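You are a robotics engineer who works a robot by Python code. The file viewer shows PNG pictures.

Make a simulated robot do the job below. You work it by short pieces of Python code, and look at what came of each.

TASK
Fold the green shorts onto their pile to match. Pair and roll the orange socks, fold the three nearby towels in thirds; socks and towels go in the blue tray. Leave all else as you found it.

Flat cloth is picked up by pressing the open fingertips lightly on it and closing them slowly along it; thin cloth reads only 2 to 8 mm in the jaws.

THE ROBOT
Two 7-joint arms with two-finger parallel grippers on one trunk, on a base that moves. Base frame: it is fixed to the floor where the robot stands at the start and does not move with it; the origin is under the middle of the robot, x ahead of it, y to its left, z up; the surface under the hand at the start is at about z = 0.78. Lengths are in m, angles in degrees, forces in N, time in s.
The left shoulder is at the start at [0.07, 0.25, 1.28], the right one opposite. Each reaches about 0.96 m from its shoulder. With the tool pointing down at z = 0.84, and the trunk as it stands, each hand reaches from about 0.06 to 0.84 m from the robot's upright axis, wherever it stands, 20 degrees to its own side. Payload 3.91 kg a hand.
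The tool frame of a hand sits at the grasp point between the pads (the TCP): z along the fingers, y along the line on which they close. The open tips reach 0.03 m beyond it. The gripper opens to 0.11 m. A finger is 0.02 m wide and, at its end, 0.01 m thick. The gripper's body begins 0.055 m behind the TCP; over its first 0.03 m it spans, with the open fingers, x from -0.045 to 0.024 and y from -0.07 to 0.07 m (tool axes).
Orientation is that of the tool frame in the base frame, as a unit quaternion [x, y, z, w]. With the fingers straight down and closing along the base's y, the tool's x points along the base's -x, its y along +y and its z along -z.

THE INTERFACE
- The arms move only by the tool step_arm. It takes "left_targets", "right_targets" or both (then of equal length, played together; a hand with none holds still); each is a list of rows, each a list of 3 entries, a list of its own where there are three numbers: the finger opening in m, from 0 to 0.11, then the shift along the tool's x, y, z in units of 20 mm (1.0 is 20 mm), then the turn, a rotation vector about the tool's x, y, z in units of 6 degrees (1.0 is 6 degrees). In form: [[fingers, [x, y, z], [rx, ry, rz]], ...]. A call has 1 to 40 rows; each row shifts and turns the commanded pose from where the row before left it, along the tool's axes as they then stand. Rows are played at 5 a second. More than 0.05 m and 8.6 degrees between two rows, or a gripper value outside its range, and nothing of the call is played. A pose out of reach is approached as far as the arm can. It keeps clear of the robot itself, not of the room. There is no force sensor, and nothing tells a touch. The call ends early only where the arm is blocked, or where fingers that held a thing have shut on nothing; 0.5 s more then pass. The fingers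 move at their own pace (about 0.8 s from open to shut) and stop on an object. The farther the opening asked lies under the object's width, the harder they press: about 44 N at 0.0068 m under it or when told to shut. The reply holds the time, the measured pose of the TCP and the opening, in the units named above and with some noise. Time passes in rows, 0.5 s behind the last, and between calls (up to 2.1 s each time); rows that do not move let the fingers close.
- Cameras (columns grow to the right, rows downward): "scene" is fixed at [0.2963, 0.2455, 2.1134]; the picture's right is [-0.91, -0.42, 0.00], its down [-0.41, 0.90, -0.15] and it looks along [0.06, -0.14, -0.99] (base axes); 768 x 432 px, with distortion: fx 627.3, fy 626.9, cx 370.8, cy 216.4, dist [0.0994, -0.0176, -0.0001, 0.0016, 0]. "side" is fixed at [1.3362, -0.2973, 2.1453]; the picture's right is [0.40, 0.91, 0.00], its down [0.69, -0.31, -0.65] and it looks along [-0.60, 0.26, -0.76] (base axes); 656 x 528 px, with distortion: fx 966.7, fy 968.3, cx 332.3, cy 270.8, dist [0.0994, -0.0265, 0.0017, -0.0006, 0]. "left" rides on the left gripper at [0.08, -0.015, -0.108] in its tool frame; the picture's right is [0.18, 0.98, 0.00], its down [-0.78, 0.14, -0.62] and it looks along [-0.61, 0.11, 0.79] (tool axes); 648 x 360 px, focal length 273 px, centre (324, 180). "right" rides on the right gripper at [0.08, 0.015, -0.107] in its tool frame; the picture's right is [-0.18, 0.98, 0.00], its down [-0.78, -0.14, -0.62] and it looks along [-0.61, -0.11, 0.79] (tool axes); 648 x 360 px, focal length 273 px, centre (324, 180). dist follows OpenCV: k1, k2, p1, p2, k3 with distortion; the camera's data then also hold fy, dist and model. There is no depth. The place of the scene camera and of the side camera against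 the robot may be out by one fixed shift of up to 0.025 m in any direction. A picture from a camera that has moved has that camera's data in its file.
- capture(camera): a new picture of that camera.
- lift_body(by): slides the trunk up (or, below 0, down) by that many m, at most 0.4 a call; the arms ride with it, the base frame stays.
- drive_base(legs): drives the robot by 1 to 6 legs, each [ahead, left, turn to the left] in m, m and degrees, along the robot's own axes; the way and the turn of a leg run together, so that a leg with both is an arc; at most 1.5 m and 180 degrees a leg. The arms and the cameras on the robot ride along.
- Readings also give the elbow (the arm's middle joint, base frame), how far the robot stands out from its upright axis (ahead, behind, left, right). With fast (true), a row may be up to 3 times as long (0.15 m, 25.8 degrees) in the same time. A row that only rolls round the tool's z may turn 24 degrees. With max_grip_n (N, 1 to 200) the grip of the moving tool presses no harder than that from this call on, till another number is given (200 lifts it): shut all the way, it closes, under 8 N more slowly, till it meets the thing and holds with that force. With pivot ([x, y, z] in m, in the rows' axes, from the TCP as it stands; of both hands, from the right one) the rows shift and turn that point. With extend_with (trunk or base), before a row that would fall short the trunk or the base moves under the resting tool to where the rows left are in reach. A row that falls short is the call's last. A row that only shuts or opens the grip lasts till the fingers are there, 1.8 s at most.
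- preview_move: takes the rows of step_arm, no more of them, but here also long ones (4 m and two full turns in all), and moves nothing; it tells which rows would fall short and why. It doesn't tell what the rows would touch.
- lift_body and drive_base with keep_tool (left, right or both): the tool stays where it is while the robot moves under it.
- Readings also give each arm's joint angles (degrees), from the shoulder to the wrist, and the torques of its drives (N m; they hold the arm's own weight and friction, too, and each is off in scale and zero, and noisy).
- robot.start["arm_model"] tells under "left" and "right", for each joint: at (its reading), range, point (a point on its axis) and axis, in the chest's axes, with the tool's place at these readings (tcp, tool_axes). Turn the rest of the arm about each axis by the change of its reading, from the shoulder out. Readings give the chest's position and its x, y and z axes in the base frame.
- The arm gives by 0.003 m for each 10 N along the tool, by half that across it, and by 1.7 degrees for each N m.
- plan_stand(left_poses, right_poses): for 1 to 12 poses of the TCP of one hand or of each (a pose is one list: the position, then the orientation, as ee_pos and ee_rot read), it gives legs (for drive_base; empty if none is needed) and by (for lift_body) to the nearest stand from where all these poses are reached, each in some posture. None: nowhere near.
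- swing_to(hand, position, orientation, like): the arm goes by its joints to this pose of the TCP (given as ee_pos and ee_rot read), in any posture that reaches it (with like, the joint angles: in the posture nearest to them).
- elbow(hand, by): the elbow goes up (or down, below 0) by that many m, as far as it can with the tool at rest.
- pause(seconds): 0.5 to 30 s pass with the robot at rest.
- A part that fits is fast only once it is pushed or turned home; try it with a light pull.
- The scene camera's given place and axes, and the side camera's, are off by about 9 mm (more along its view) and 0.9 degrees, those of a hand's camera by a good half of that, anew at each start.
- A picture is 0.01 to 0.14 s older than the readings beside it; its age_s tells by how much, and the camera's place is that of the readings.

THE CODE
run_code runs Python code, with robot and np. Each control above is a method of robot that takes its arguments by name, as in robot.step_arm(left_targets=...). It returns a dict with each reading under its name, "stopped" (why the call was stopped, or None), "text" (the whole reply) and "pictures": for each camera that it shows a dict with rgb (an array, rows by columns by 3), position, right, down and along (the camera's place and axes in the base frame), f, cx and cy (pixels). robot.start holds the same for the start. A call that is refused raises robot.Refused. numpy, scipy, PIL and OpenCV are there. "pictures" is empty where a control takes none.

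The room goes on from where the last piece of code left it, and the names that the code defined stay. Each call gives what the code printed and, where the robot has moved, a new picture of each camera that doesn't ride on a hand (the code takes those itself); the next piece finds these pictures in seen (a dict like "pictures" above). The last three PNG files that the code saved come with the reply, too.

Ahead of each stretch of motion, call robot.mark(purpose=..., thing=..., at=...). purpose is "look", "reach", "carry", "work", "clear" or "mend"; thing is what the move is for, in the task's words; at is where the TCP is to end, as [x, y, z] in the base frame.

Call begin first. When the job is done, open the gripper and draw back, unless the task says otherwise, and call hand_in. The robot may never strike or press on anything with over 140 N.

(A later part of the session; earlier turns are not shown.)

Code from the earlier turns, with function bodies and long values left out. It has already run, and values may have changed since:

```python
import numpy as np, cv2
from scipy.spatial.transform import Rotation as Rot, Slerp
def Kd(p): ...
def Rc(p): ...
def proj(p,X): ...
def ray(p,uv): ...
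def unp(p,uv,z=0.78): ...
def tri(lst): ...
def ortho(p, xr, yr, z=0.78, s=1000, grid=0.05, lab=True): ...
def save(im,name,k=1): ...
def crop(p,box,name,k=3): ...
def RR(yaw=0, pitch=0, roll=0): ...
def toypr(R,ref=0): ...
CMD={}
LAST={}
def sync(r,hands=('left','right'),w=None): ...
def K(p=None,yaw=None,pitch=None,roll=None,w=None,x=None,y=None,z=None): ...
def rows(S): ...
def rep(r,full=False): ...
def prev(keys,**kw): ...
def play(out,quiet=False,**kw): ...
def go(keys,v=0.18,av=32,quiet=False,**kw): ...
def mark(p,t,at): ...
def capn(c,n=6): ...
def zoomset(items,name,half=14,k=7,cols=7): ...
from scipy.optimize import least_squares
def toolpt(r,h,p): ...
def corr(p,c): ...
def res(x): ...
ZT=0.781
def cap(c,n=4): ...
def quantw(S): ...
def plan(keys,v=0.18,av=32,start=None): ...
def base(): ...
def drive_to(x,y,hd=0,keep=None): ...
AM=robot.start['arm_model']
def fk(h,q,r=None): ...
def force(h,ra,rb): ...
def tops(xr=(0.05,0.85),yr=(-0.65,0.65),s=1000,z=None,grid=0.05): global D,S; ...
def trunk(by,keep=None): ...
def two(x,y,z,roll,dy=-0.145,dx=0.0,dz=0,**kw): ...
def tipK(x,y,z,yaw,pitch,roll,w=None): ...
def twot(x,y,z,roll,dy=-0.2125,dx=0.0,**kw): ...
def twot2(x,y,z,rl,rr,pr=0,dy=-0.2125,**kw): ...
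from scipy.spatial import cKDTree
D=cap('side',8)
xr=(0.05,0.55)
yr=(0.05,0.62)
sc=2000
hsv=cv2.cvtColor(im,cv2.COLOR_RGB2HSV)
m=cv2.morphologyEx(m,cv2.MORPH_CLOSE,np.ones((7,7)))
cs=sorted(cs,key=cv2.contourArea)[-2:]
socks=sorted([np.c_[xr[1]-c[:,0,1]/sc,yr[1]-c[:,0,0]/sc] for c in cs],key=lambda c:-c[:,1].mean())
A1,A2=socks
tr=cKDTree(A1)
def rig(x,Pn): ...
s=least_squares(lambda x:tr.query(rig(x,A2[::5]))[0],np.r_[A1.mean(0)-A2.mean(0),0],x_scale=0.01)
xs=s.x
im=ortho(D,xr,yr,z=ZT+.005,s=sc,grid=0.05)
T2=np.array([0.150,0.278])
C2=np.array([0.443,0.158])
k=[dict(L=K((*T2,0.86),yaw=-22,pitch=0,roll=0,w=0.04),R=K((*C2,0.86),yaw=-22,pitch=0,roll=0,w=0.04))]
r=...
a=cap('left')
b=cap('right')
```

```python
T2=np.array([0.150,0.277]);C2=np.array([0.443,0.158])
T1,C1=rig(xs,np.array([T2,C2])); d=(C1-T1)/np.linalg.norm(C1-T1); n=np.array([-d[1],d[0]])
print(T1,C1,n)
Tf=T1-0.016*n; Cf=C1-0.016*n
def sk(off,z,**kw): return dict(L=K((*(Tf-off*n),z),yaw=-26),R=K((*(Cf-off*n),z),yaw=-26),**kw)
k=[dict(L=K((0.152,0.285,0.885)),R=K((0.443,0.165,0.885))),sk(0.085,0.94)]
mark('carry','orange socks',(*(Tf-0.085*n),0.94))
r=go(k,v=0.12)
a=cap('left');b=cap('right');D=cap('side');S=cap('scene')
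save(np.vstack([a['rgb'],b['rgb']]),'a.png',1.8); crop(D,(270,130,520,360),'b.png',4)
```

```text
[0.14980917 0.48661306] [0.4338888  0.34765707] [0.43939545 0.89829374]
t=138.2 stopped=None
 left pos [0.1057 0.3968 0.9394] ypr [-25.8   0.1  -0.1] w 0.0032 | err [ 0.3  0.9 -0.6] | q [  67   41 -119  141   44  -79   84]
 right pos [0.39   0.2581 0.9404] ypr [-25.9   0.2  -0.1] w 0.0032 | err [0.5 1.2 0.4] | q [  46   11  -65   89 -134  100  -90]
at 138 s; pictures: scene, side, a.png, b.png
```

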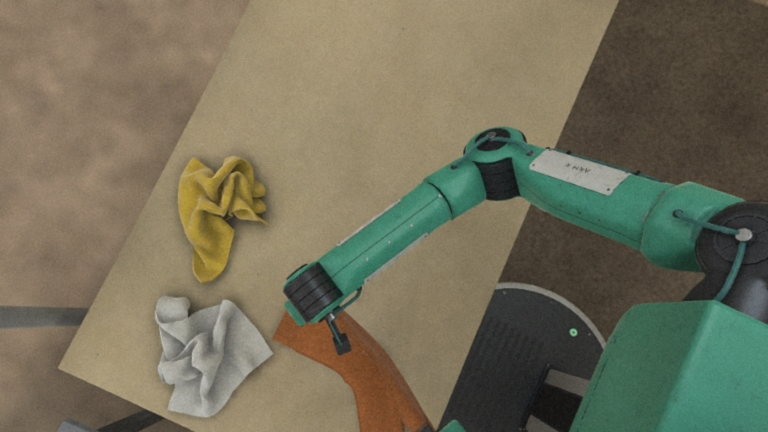

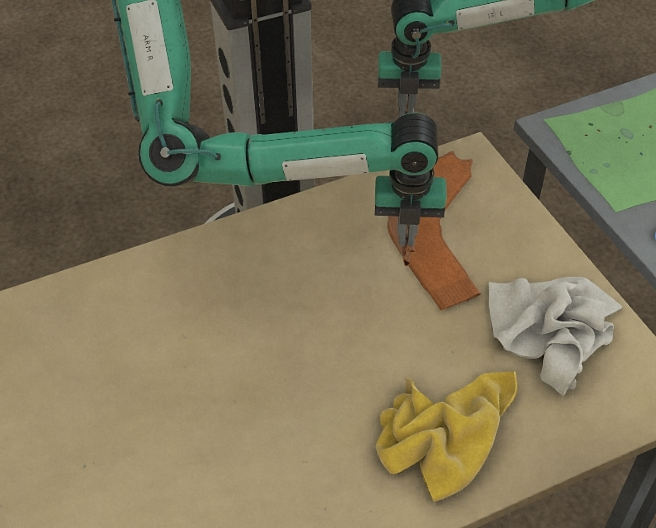

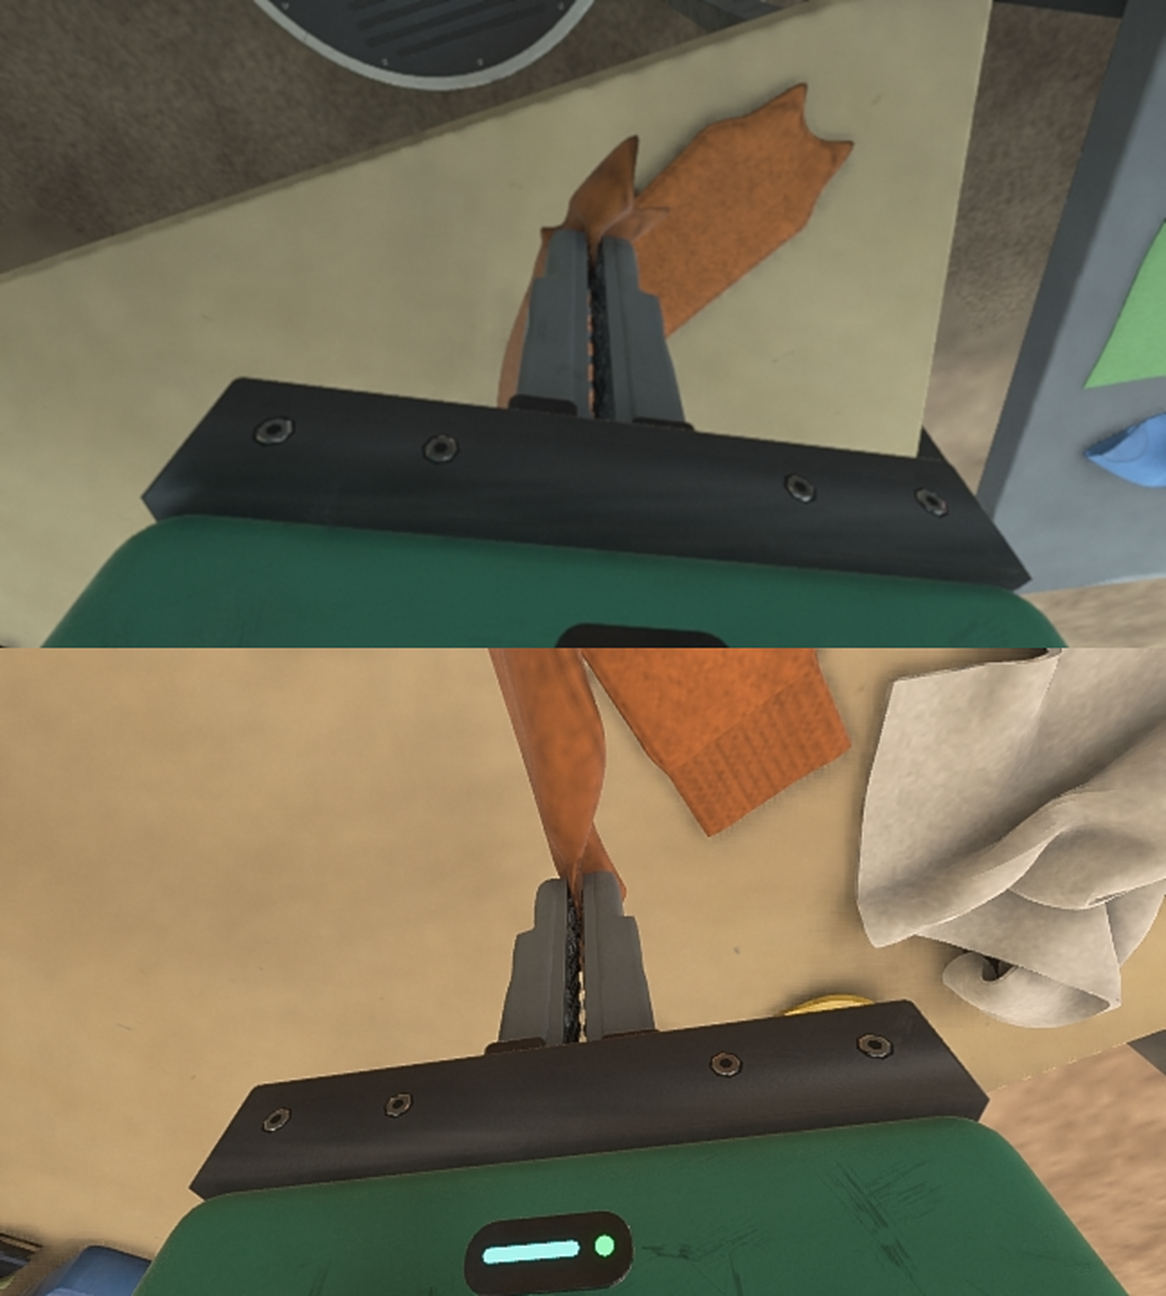

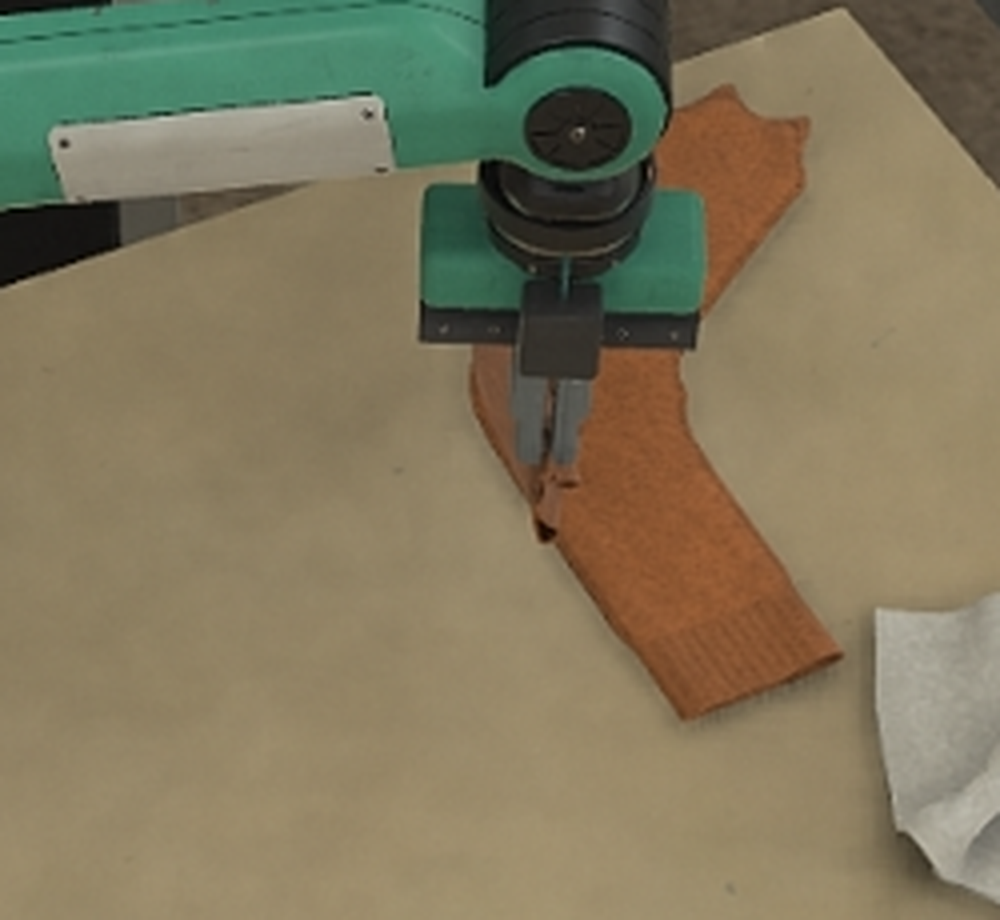

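```python
k=[sk(0.08,0.915),sk(0.04,0.873),sk(0.0,0.8155,stop=True),
   dict(L=K((*(Tf+0.018*n),0.8145),w=0.042),R=K((*(Cf+0.018*n),0.816),w=0.042),t=1.0,stop=True),
   dict(L=K(z=0.86),R=K(z=0.87))]
mark('carry','orange socks',(*Tf,0.8155))
r=go(k,v=0.09)
a=cap('left');b=cap('right');D=cap('side');S=cap('scene')
save(np.vstack([a['rgb'],b['rgb']]),'a.png',1.8); crop(D,(330,110,580,340),'b.png',4)
```

```text
t=142.1 stopped=None
 left pos [0.1506 0.4896 0.8591] ypr [-25.9   0.2  -0.2] w 0.0422 | err [-0.1  1.2 -0.9] | q [  66   54 -124  128   40  -62   67]
 right pos [0.4359 0.3506 0.8697] ypr [-25.9   0.2  -0.3] w 0.0423 | err [ 1.1  1.1 -0.3] | q [  48   -5  -68   60 -138   88  -97]
at 142 s; pictures: scene, side, a.png, b.png
```

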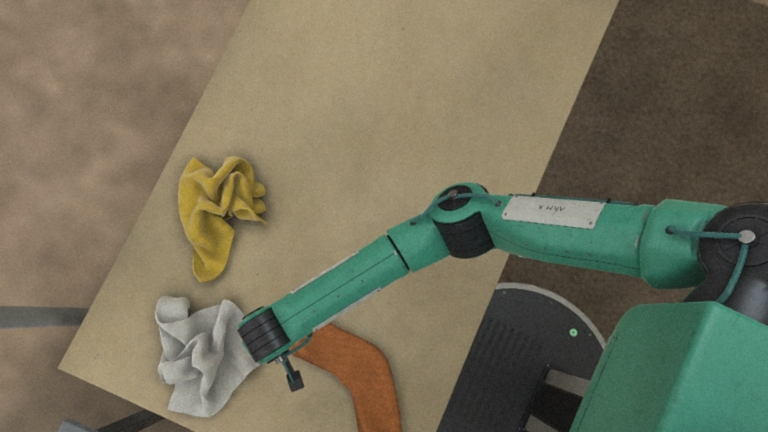

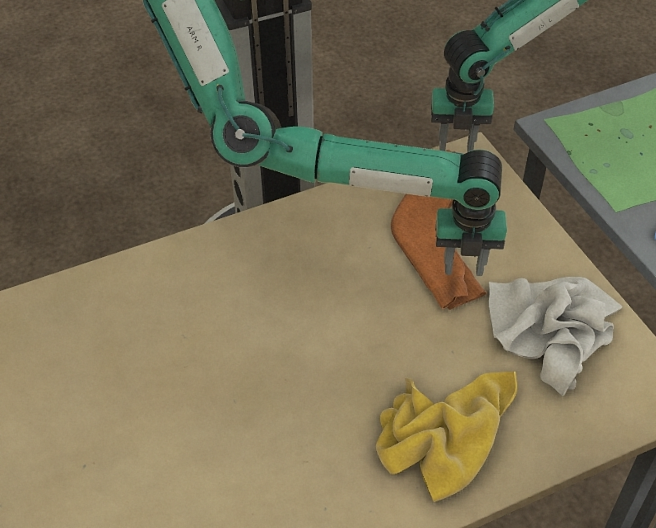

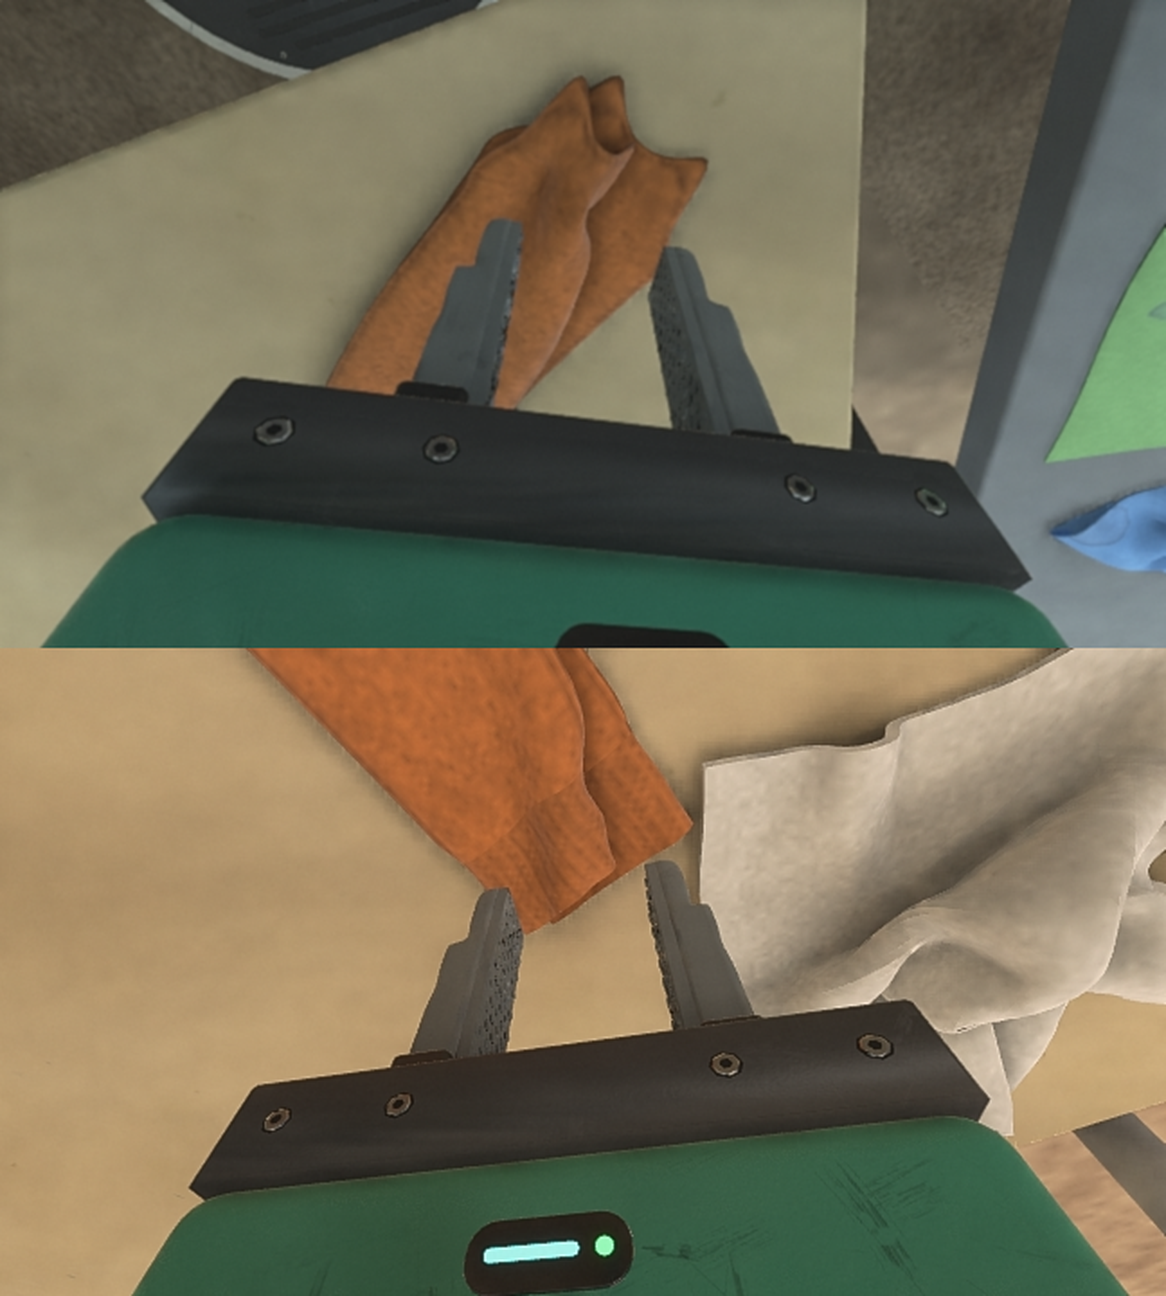

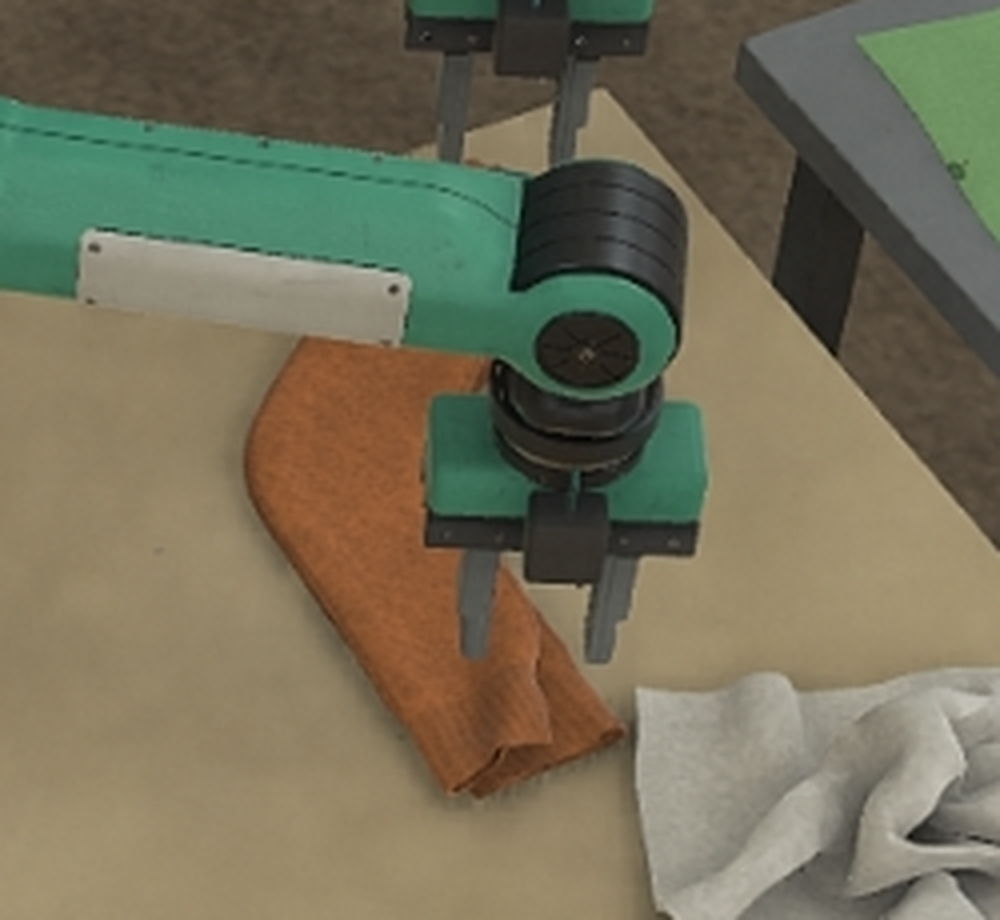

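```python
save(ortho(a,(0.06,0.28),(0.36,0.60),z=ZT+.007,s=3500,grid=0.02),'o1.png')
def chestT(r=None):
    r=r or LAST; return np.array(r['chest position']),np.array(r['chest axes']).T
def fkw(h,q,ch=None):
    c,A=ch or chestT(); tcp,Rt,ax,pt=fk(h,q); return c+A@tcp,A@Rt,ax@A.T,c+pt@A.T
for h in ('left','right'):
    p,Rt,ax,pt=fkw(h,LAST[h+'_joint angles']); print(p.round(4),LAST[h+'_ee_pos'],toypr(Rot.from_matrix(Rt)).round(1))
def ik(h,pos,Rd,q0,fix={},ch=None,wq=0.002,rollfree=False):
    lo=np.array(AM[h]['range'])[:,0];hi=np.array(AM[h]['range'])[:,1]
    q0=np.array(q0,float); free=[i for i in range(7) if i not in fix]
    def full(x):
        q=q0.copy(); q[free]=x
        for i,v in fix.items(): q[i]=v
        return q
    def f(x):
        p,Rt,_,_=fkw(h,full(x),ch)
        e=(Rt[:,2]-Rd.as_matrix()[:,2]) if rollfree else (Rot.from_matrix(Rt)*Rd.inv()).as_rotvec()
        return np.r_[(p-pos)*100,e*30,(x-q0[free])*wq]
    s=least_squares(f,np.clip(q0[free],lo[free]+.1,hi[free]-.1),bounds=(lo[free],hi[free]))
    return full(s.x),np.linalg.norm(s.fun[:3])/100,np.degrees(np.linalg.norm(s.fun[3:6])/30)
for pos,hd in (((0.42,0.25,1.15),60),((0.48,0.22,1.15),55),((0.42,0.3,1.15),65),((0.38,0.25,1.15),65)):
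    q,e1,e2=ik('right',np.array(pos),RR(hd,90,0),[50,30,-70,100,-160,0,-100],fix={4:-160,5:0,6:-100},rollfree=True)
    p,Rt,ax,pt=fkw('right',q); print(pos,hd,q.round(1),round(e1,4),round(e2,1),'tool x',Rt[:,0].round(2),'elbow',pt[3].round(2))
```

```text
[0.1476 0.4881 0.8611] [0.1506, 0.4896, 0.8591] [-25.9   0.4  -0.1]
[0.4336 0.349  0.8726] [0.4359, 0.3506, 0.8697] [-25.9   0.4  -0.1]
(0.42, 0.25, 1.15) 60 [  47.1   39.5  -69.6  109.7 -160.     0.  -100. ] 0.0103 3.6 tool x [-0.6   0.33 -0.73] elbow [ 0.16 -0.25  1.14]
(0.48, 0.22, 1.15) 55 [  49.1   39.1  -67.8  103.4 -160.     0.  -100. ] 0.007 2.5 tool x [-0.54  0.37 -0.75] elbow [ 0.17 -0.25  1.14]
(0.42, 0.3, 1.15) 65 [  52.3   33.7  -74.9  106.1 -160.     0.  -100. ] 0.0075 2.6 tool x [-0.6   0.27 -0.75] elbow [ 0.19 -0.21  1.14]
(0.38, 0.25, 1.15) 65 [  47.5   42.4  -72.3  115.2 -160.     0.  -100. ] 0.0067 2.3 tool x [-0.62  0.28 -0.73] elbow [ 0.15 -0.26  1.15]
at 142 s; pictures: o1.png
```

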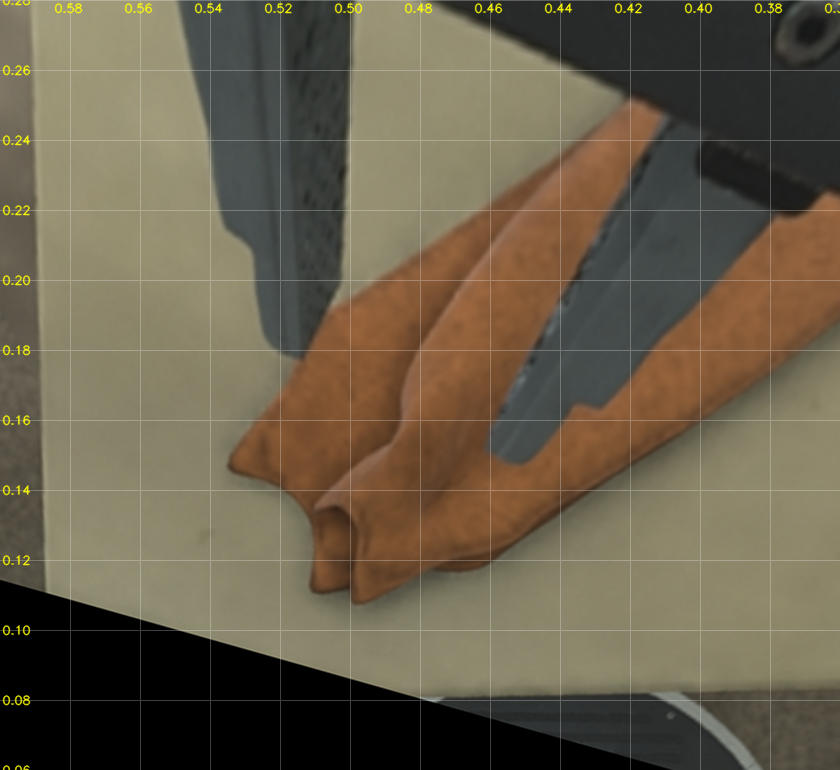

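```python
for q7 in (-170,-143,-100,-57):
    p,Rt,ax,pt=fkw('right',[49.1,39.1,-67.8,103.4,-160,0,q7]); print(q7,Rt[:,0].round(2),Rt[:,2].round(2))
for z in (1.15,1.10,1.05):
  for pos,hd in (((0.44,0.22,z),55),((0.46,0.2,z),50),((0.40,0.22,z),58)):
    q,e1,e2=ik('right',np.array(pos),RR(hd,90,0),[50,30,-70,100,-160,0,-150],fix={4:-161,5:0})
    q2,e3,e4=ik('right',np.array(pos),RR(hd,90,0)*Rot.from_euler('z',180,degrees=True),[50,30,-70,100,-160,0,-150],fix={4:-161,5:0})
    p,Rt,ax,pt=fkw('right',q); print(pos,hd,q.round(1),round(e1,4),round(e2,1),'|',q2.round(1),round(e3,4),round(e4,1))
```

```text
-170 [ 0.42 -0.25 -0.88] [0.54 0.84 0.02]
-143 [ 0.04  0.   -1.  ] [0.54 0.84 0.02]
-100 [-0.54  0.37 -0.75] [0.54 0.84 0.02]
-57 [-0.83  0.54 -0.1 ] [0.54 0.84 0.02]
(0.44, 0.22, 1.15) 55 [  44.1   41.2  -65.2  108.7 -161.     0.  -142.9] 0.0125 4.3 | [ 164.5  -23.  -147.   111.7 -161.     0.  -172. ] 0.2052 57.7
(0.46, 0.2, 1.15) 50 [  41.2   41.1  -60.9  106.8 -161.     0.  -144.3] 0.0161 5.6 | [ 166.4  -23.  -147.   113.4 -161.     0.  -172. ] 0.2234 55.2
(0.4, 0.22, 1.15) 58 [  41.9   44.   -65.6  114.2 -161.     0.  -143.7] 0.0123 4.1 | [ 166.3  -23.  -147.   114.1 -161.     0.  -172. ] 0.1902 60.3
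(0.44, 0.22, 1.1) 55 [  37.2   38.5  -62.3  106.2 -161.     0.  -149. ] 0.0056 2.0 | [ 159.8  -23.  -147.   110.9 -161.     0.  -172. ] 0.2216 60.5
(0.46, 0.2, 1.1) 50 [  34.4   38.   -57.7  104.3 -161.     0.  -150.5] 0.009 3.2 | [ 161.8  -23.  -147.   112.5 -161.     0.  -172. ] 0.24 58.0
(0.4, 0.22, 1.1) 58 [  34.9   41.3  -63.   111.6 -161.     0.  -149.9] 0.0052 1.8 | [ 161.4  -23.  -147.   113.2 -161.     0.  -172. ] 0.2065 63.1
(0.44, 0.22, 1.05) 55 [  31.8   35.8  -60.3  103.2 -161.     0.  -154.2] 0.002 0.7 | [ 154.9  -23.  -147.   109.6 -161.     0.  -172. ] 0.2397 63.3
(0.46, 0.2, 1.05) 50 [  29.2   35.   -55.6  101.4 -161.     0.  -155.7] 0.0012 0.4 | [ 157.   -23.  -147.   111.3 -161.     0.  -172. ] 0.2584 60.9
(0.4, 0.22, 1.05) 58 [  29.5   38.6  -61.3  108.5 -161.     0.  -155.1] 0.0026 0.9 | [ 156.3  -23.  -147.   112.1 -161.     0.  -172. ] 0.2246 65.8
at 142 s; pictures: none, as the robot has not moved
```

```python
def straight(pos,slope,q0,q5=-161):
    def f(x):
        q=np.r_[x[:4],q5,0,x[4]]; p,Rt,_,_=fkw('right',q)
        return np.r_[(p-pos)*100,(Rt[2,2]-np.sin(np.radians(slope)))*30,Rt[2,1]*30]
    s=least_squares(f,np.r_[q0[:4],-147]); return np.r_[s.x[:4],q5,0,s.x[4]]
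qs=straight(np.array([0.40,0.17,1.08]),-3,[35,42,-62,112])
p,Rt,ax,pt=fkw('right',qs); print(qs.round(1),p.round(3),Rt.round(2),pt[3])
Rw=Rot.from_matrix(Rt); Pw=p.copy(); hd=np.degrees(np.arctan2(Rt[1,2],Rt[0,2])); print('heading',hd)
mark('reach','orange socks',(0.141,0.486,0.85))
r=go([dict(L=K((0.141,0.486,0.845),yaw=35,w=0.052),R=K((0.42,0.29,0.96),yaw=0,pitch=30,w=0.055),av=40)],v=0.15)
mark('reach','orange socks',Pw)
r=robot.swing_to(hand='right',position=[float(x) for x in Pw],orientation=[float(x) for x in Rw.as_quat()],like=[float(x) for x in qs])
print(r['text']); LAST.update(r)
a=cap('left'); save(a['rgb'],'a.png',2)
```

```text
[  34.4   47.8  -63.5  113.2 -161.     0.  -147.8] [0.4  0.17 1.08] [[-0.03 -0.84  0.54]
 [-0.04  0.54  0.84]
 [-1.    0.   -0.05]] [ 0.08392031 -0.29075726  1.12173814]
heading 57.14871306512774
t=144.5 stopped=None
 left pos [0.141  0.4868 0.8447] ypr [34.9 -0.1 -0.2] w 0.0522 | err [ 0.   0.8 -0.3] | q [  51   57 -110  127   37  -66  122]
 right pos [0.4201 0.2907 0.9603] ypr [ 0.2 30.  -0.4] w 0.0553 | err [0.1 0.7 0.3] | q [  59   12  -88   96 -151   86  -96]
time: 147.1
left_ee_pos: [0.1411, 0.4868, 0.8449]
left_ee_rot: [-0.299, 0.954, -0.002, 0.0]
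left_width: 0.0522
left_joint angles: [51.1, 57.2, -109.7, 127.3, 37.0, -66.3, 121.3]
left_joint torques: [10.65, 8.74, 6.23, 5.63, -0.19, -0.03, 0.1]
left_elbow: [0.105, 0.8189, 1.1979]
right_ee_pos: [0.4002, 0.1698, 1.08]
right_ee_rot: [-0.348, 0.636, 0.331, 0.604]
right_width: 0.0553
right_joint angles: [34.3, 48.0, -63.4, 113.7, -161.8, 0.0, -147.0]
right_joint torques: [13.86, 7.71, 9.78, 7.04, 0.04, -0.61, -0.14]
right_elbow: [0.082, -0.292, 1.1221]
trunk travel left (down, up): [-0.784, 0.156]
robot x, y, heading: [-0.1494, 0.2461, -0.9]
stands out: [0.6, 0.29, 0.65, 0.62]
chest position: [-0.144, 0.2453, 1.3484]
chest axes: [[0.9999, -0.0103, -0.0028], [0.0103, 0.9999, -0.0002], [0.0028, 0.0002, 1.0]]
at 147 s; pictures: scene, side, a.png
```

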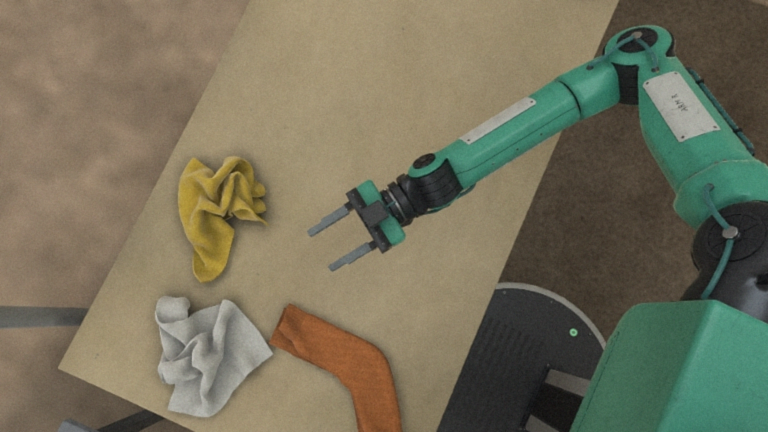

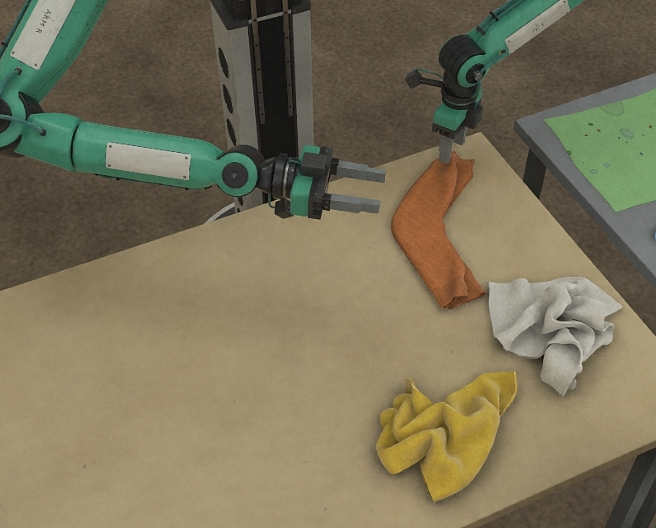

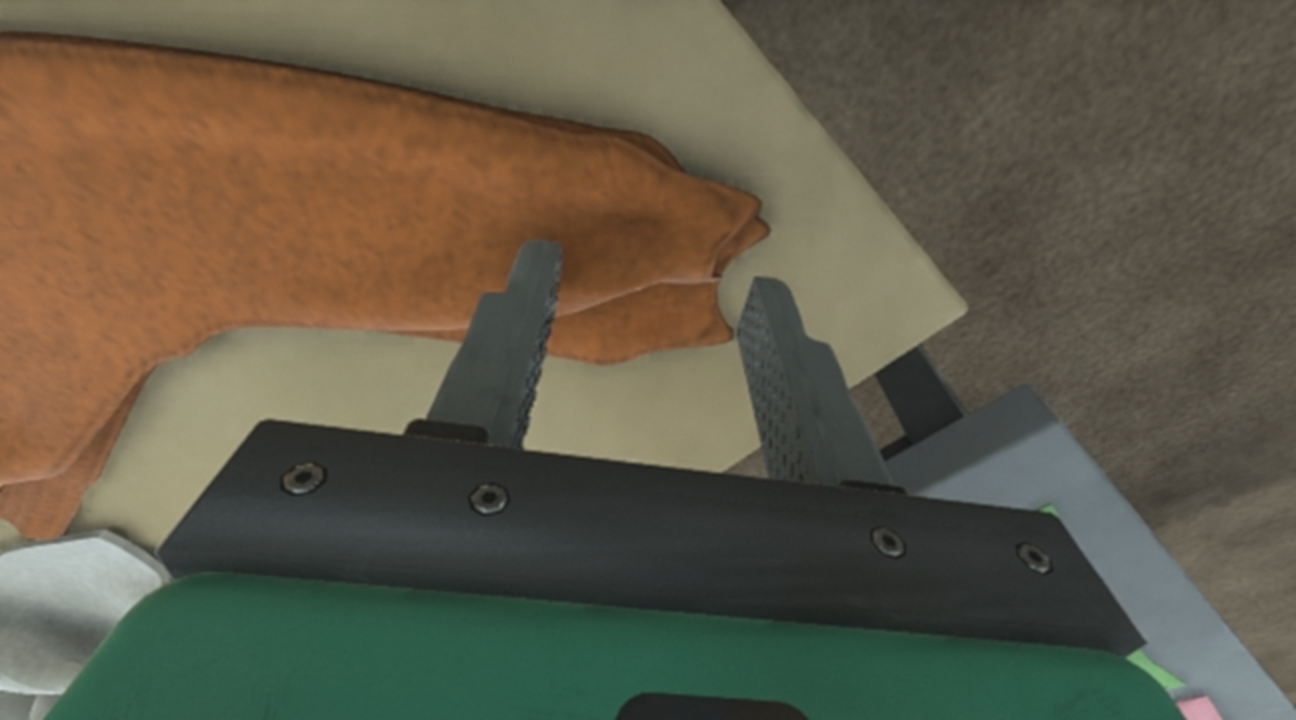

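```python
CMD['right']=np.r_[Pw,hd,87,0,0.055]
print((RR(*CMD['right'][3:6]).inv()*Rw).magnitude())
r=robot.preview_move(right_targets=[[0.055,[0,0,0],[0,0,3.0]]]*35); print(r['text'])
mark('reach','orange socks',(0.141,0.486,0.812))
r=go([dict(L=K((0.142,0.484,0.8115)),v=0.07,stop=True),dict(L=K(),t=0.2,stop=True),dict(L=K(w=0),t=1.6),dict(L=K(),t=0.4)])
a=cap('left'); save(a['rgb'],'a.png',2)
```

```text
3.658478484440027e-05
right hand would fall short: row 34, 35 (row 34: the arm would meet the robot's body; short by 0.0 m and 17.0 degrees; another posture of the arm reaches the last pose; with extend_with the robot looks for a place from which the rows are in reach)
t=155.5 stopped=None
 left pos [0.143  0.4834 0.8144] ypr [34.9  0.3 -0.3] w 0.0084 | err [ 1.  -0.6  2.9] | q [  49   55 -111  123   35  -64  122]
 right pos [0.4001 0.1692 1.0801] ypr [55.2 87.1  2.1] w 0.0553 | err [ 0.1 -0.8  0.1] | q [  34   48  -63  114 -162    0 -147]
at 156 s; pictures: scene, side, a.png
```

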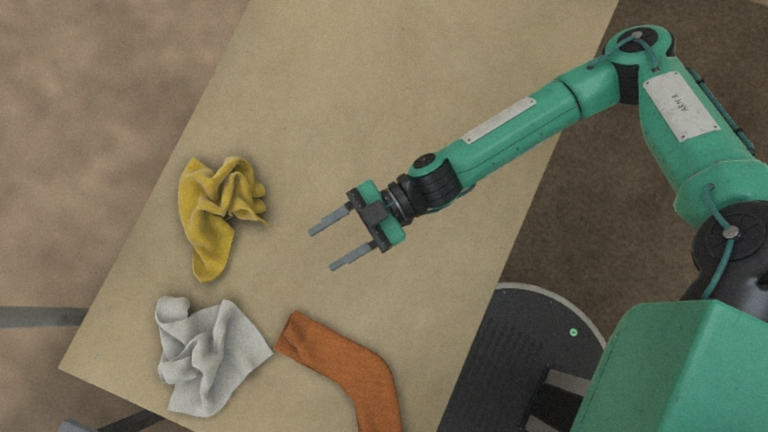

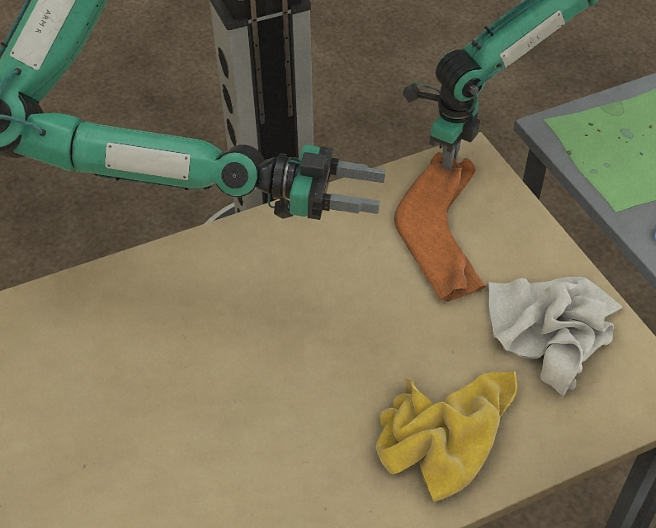

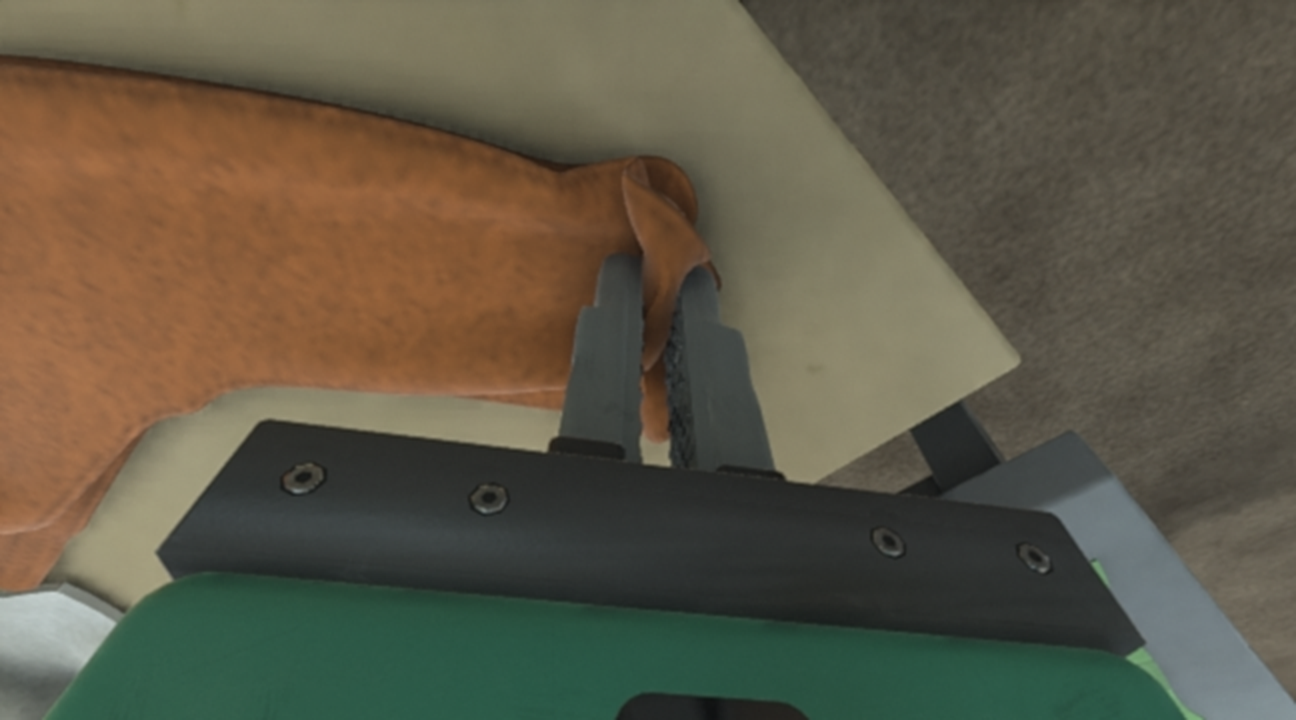

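```python
u=np.array([np.cos(np.radians(hd)),np.sin(np.radians(hd)),0])
pre=Pw+0.12*u+[0,0,0.066]
k=[dict(L=K((0.19,0.43,0.93),yaw=37)),dict(L=K((0.30,0.36,1.07),yaw=46)),dict(L=K(pre,yaw=hd))]
r=prev(k+[dict(L=K(Pw+[0,0,0.066]))],v=0.15)
if 'every row' in r['text']:
    mark('carry','orange socks',pre)
    r=go(k,v=0.15)
    a=cap('left');b=cap('right');D=cap('side')
    save(np.vstack([a['rgb'],b['rgb']]),'a.png',1.8); crop(D,(280,0,560,330),'b.png',3.5)
```

```text
rows 22 step 1 every row is in reach
t=159.6 stopped=None
 left pos [0.4653 0.2706 1.1468] ypr [57.  -0.2 -0.1] w 0.0056 | err [ 0.2 -0.2  0.8] | q [ 84  20 -83  89  84 -94 126]
 right pos [0.4001 0.1689 1.0801] ypr [54.5 87.   2.8] w 0.0553 | err [ 0.1 -1.1  0.1] | q [  34   48  -63  114 -162    0 -147]
at 160 s; pictures: scene, side, a.png, b.png
```

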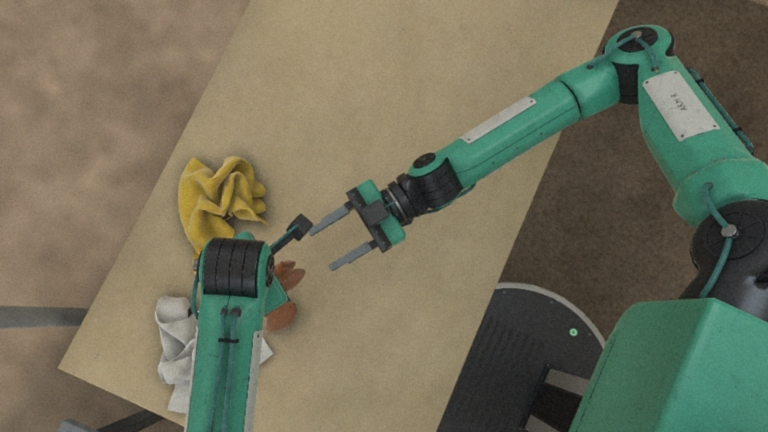

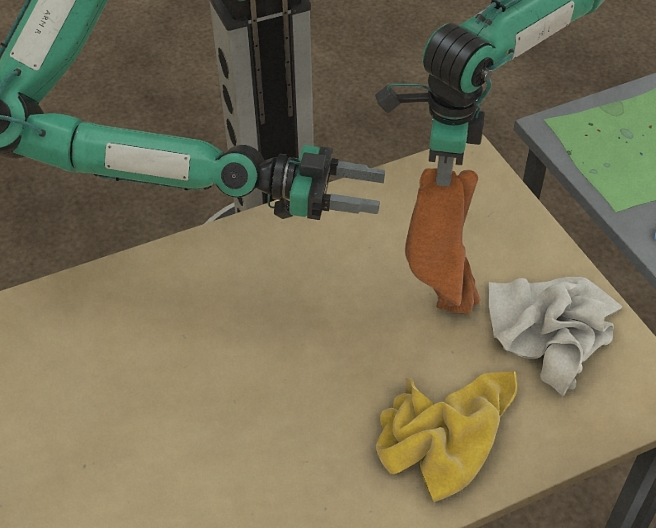

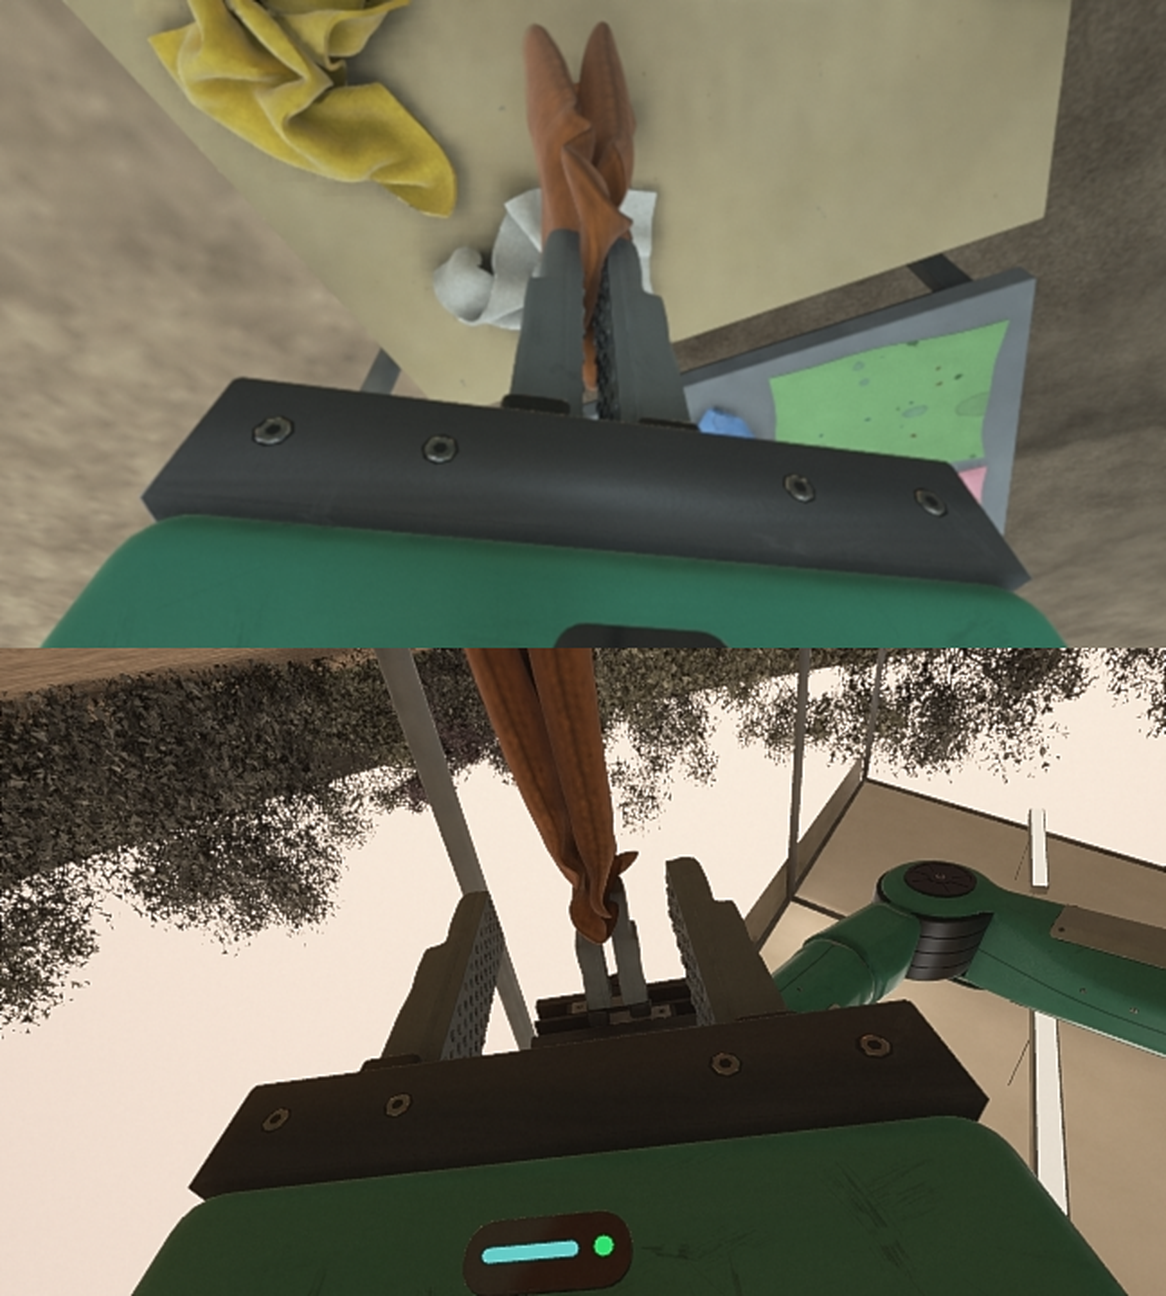

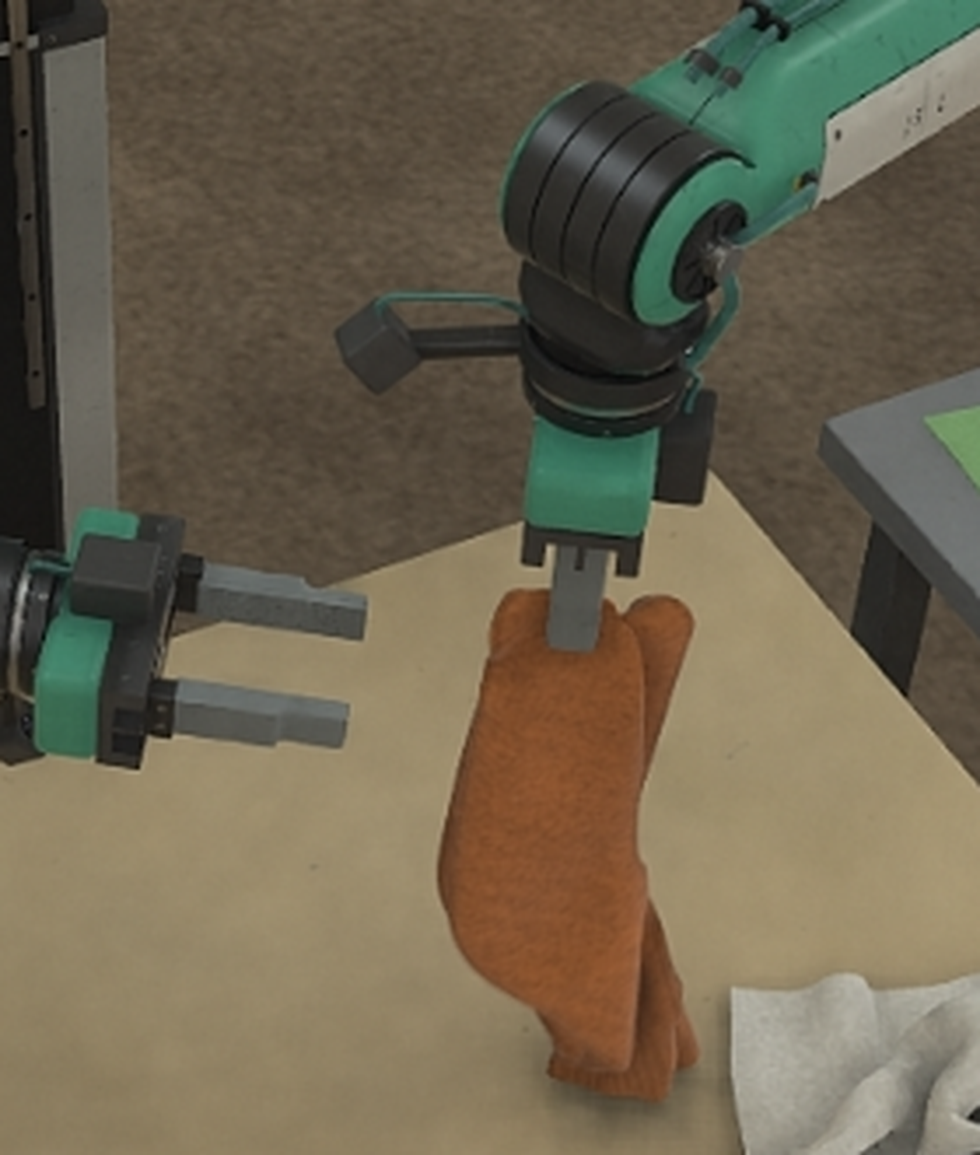

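```python
def vplane(p,o,u,ar=(-0.15,0.25),zr=(0.77,1.2),s=2000,grid=0.02):
    H=int((zr[1]-zr[0])*s);W=int((ar[1]-ar[0])*s)
    Z,A=np.meshgrid(zr[1]-np.arange(H)/s,ar[0]+np.arange(W)/s,indexing='ij')
    X=np.stack([o[0]+A.ravel()*u[0],o[1]+A.ravel()*u[1],Z.ravel()],1)
    uv=proj(p,X).astype(np.float32)
    im=cv2.remap(p['rgb'],uv[:,0].reshape(H,W),uv[:,1].reshape(H,W),cv2.INTER_CUBIC); ov=im.copy()
    for z in np.arange(np.ceil(zr[0]/grid)*grid,zr[1],grid): cv2.line(ov,(0,int((zr[1]-z)*s)),(W,int((zr[1]-z)*s)),(255,255,255),1)
    for x in np.arange(np.ceil(ar[0]/grid)*grid,ar[1],grid): cv2.line(ov,(int((x-ar[0])*s),0),(int((x-ar[0])*s),H),(255,255,255),1)
    im=cv2.addWeighted(ov,0.25,im,0.75,0)
    for z in np.arange(np.ceil(zr[0]/grid)*grid,zr[1],grid): cv2.putText(im,'%.2f'%z,(2,int((zr[1]-z)*s)+4),0,0.4,(255,255,0),1,cv2.LINE_AA)
    for x in np.arange(np.ceil(ar[0]/grid)*grid,ar[1],grid): cv2.putText(im,'%.2f'%x,(int((x-ar[0])*s)-16,12),0,0.35,(255,255,0),1,cv2.LINE_AA)
    return im
save(vplane(D,Pw,u),'o1.png')
```

```text
at 160 s; pictures: o1.png
```

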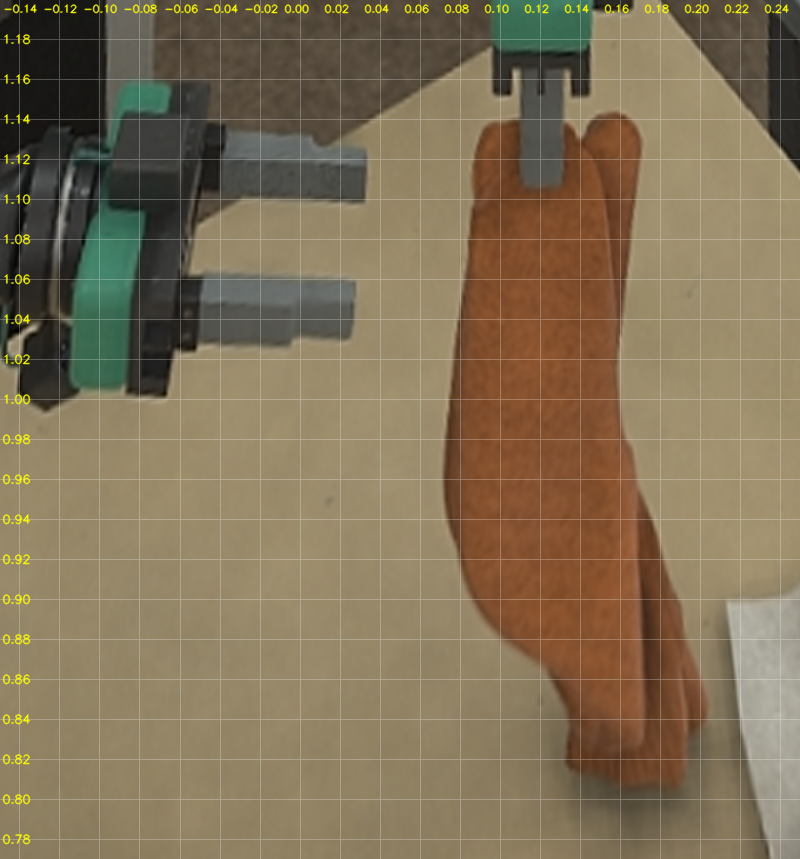

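```python
mark('carry','orange socks',Pw+[0,0,0.058])
r=go([dict(L=K(Pw-0.004*u+[0,0,0.058]))],v=0.08)
r=robot.step_arm(right_targets=[[0.04,[0,0,0],[0,0,0]],[0.028,[0,0,0],[0,0,0]],[0.016,[0,0,0],[0,0,0]],[0,[0,0,0],[0,0,0]],[0,[0,0,0],[0,0,0]],[0,[0,0,0],[0,0,0]]]); CMD['right'][6]=0; rep(r)
b=cap('right');D=cap('side')
if r['right_width']>0.0015:
    mark('clear','orange socks',Pw+0.12*u+[0,0,0.15])
    r=go([dict(L=K(w=0.04),t=0.5),dict(L=K(Pw+0.02*u+[0,0,0.11],w=0.06)),dict(L=K(Pw+0.10*u+[0,0,0.14],w=0.08))],v=0.12)
a=cap('left');b2=cap('right');D2=cap('side')
save(np.vstack([np.hstack([b['rgb'],b2['rgb']]),np.hstack([a['rgb'],a['rgb']*0])]),'a.png',1.2); save(np.hstack([vplane(D,Pw,u,ar=(-0.15,0.15)),vplane(D2,Pw,u,ar=(-0.15,0.15))]),'o1.png')
```

```text
t=162.6 stopped=None
 left pos [0.3976 0.1681 1.1385] ypr [57.2 -0.1 -0.1] w 0.0056 | err [-0.2  1.5  0.5] | q [ 83   9 -85  91  83 -94 139]
 right pos [0.4002 0.1684 1.0801] ypr [54.5 87.   2.8] w 0.0553 | err [ 0.2 -1.6  0.1] | q [  34   48  -63  114 -162    0 -147]
t=169.1 stopped=None
 left pos [0.3977 0.1676 1.1383] ypr [57.2 -0.1 -0.2] w 0.0057 | err [-0.1  1.   0.3] | q [ 83   9 -85  91  83 -94 139]
 right pos [0.4    0.1682 1.0796] ypr [58.5 86.9 -1.3] w 0.0045 | err [ 0.  -1.8 -0.4] | q [  34   48  -63  114 -162    0 -147]
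t=172.1 stopped=None
 left pos [0.4538 0.2552 1.221 ] ypr [57.1  0.1 -0.1] w 0.0795 | err [-0.4  1.2  1. ] | q [  90   18  -80   89   89 -100  128]
 right pos [0.4002 0.1678 1.0794] ypr [57.3 87.   0. ] w 0.0045 | err [ 0.2 -2.2 -0.6] | q [  34   48  -63  114 -162    0 -147]
at 172 s; pictures: scene, side, a.png, o1.png
```

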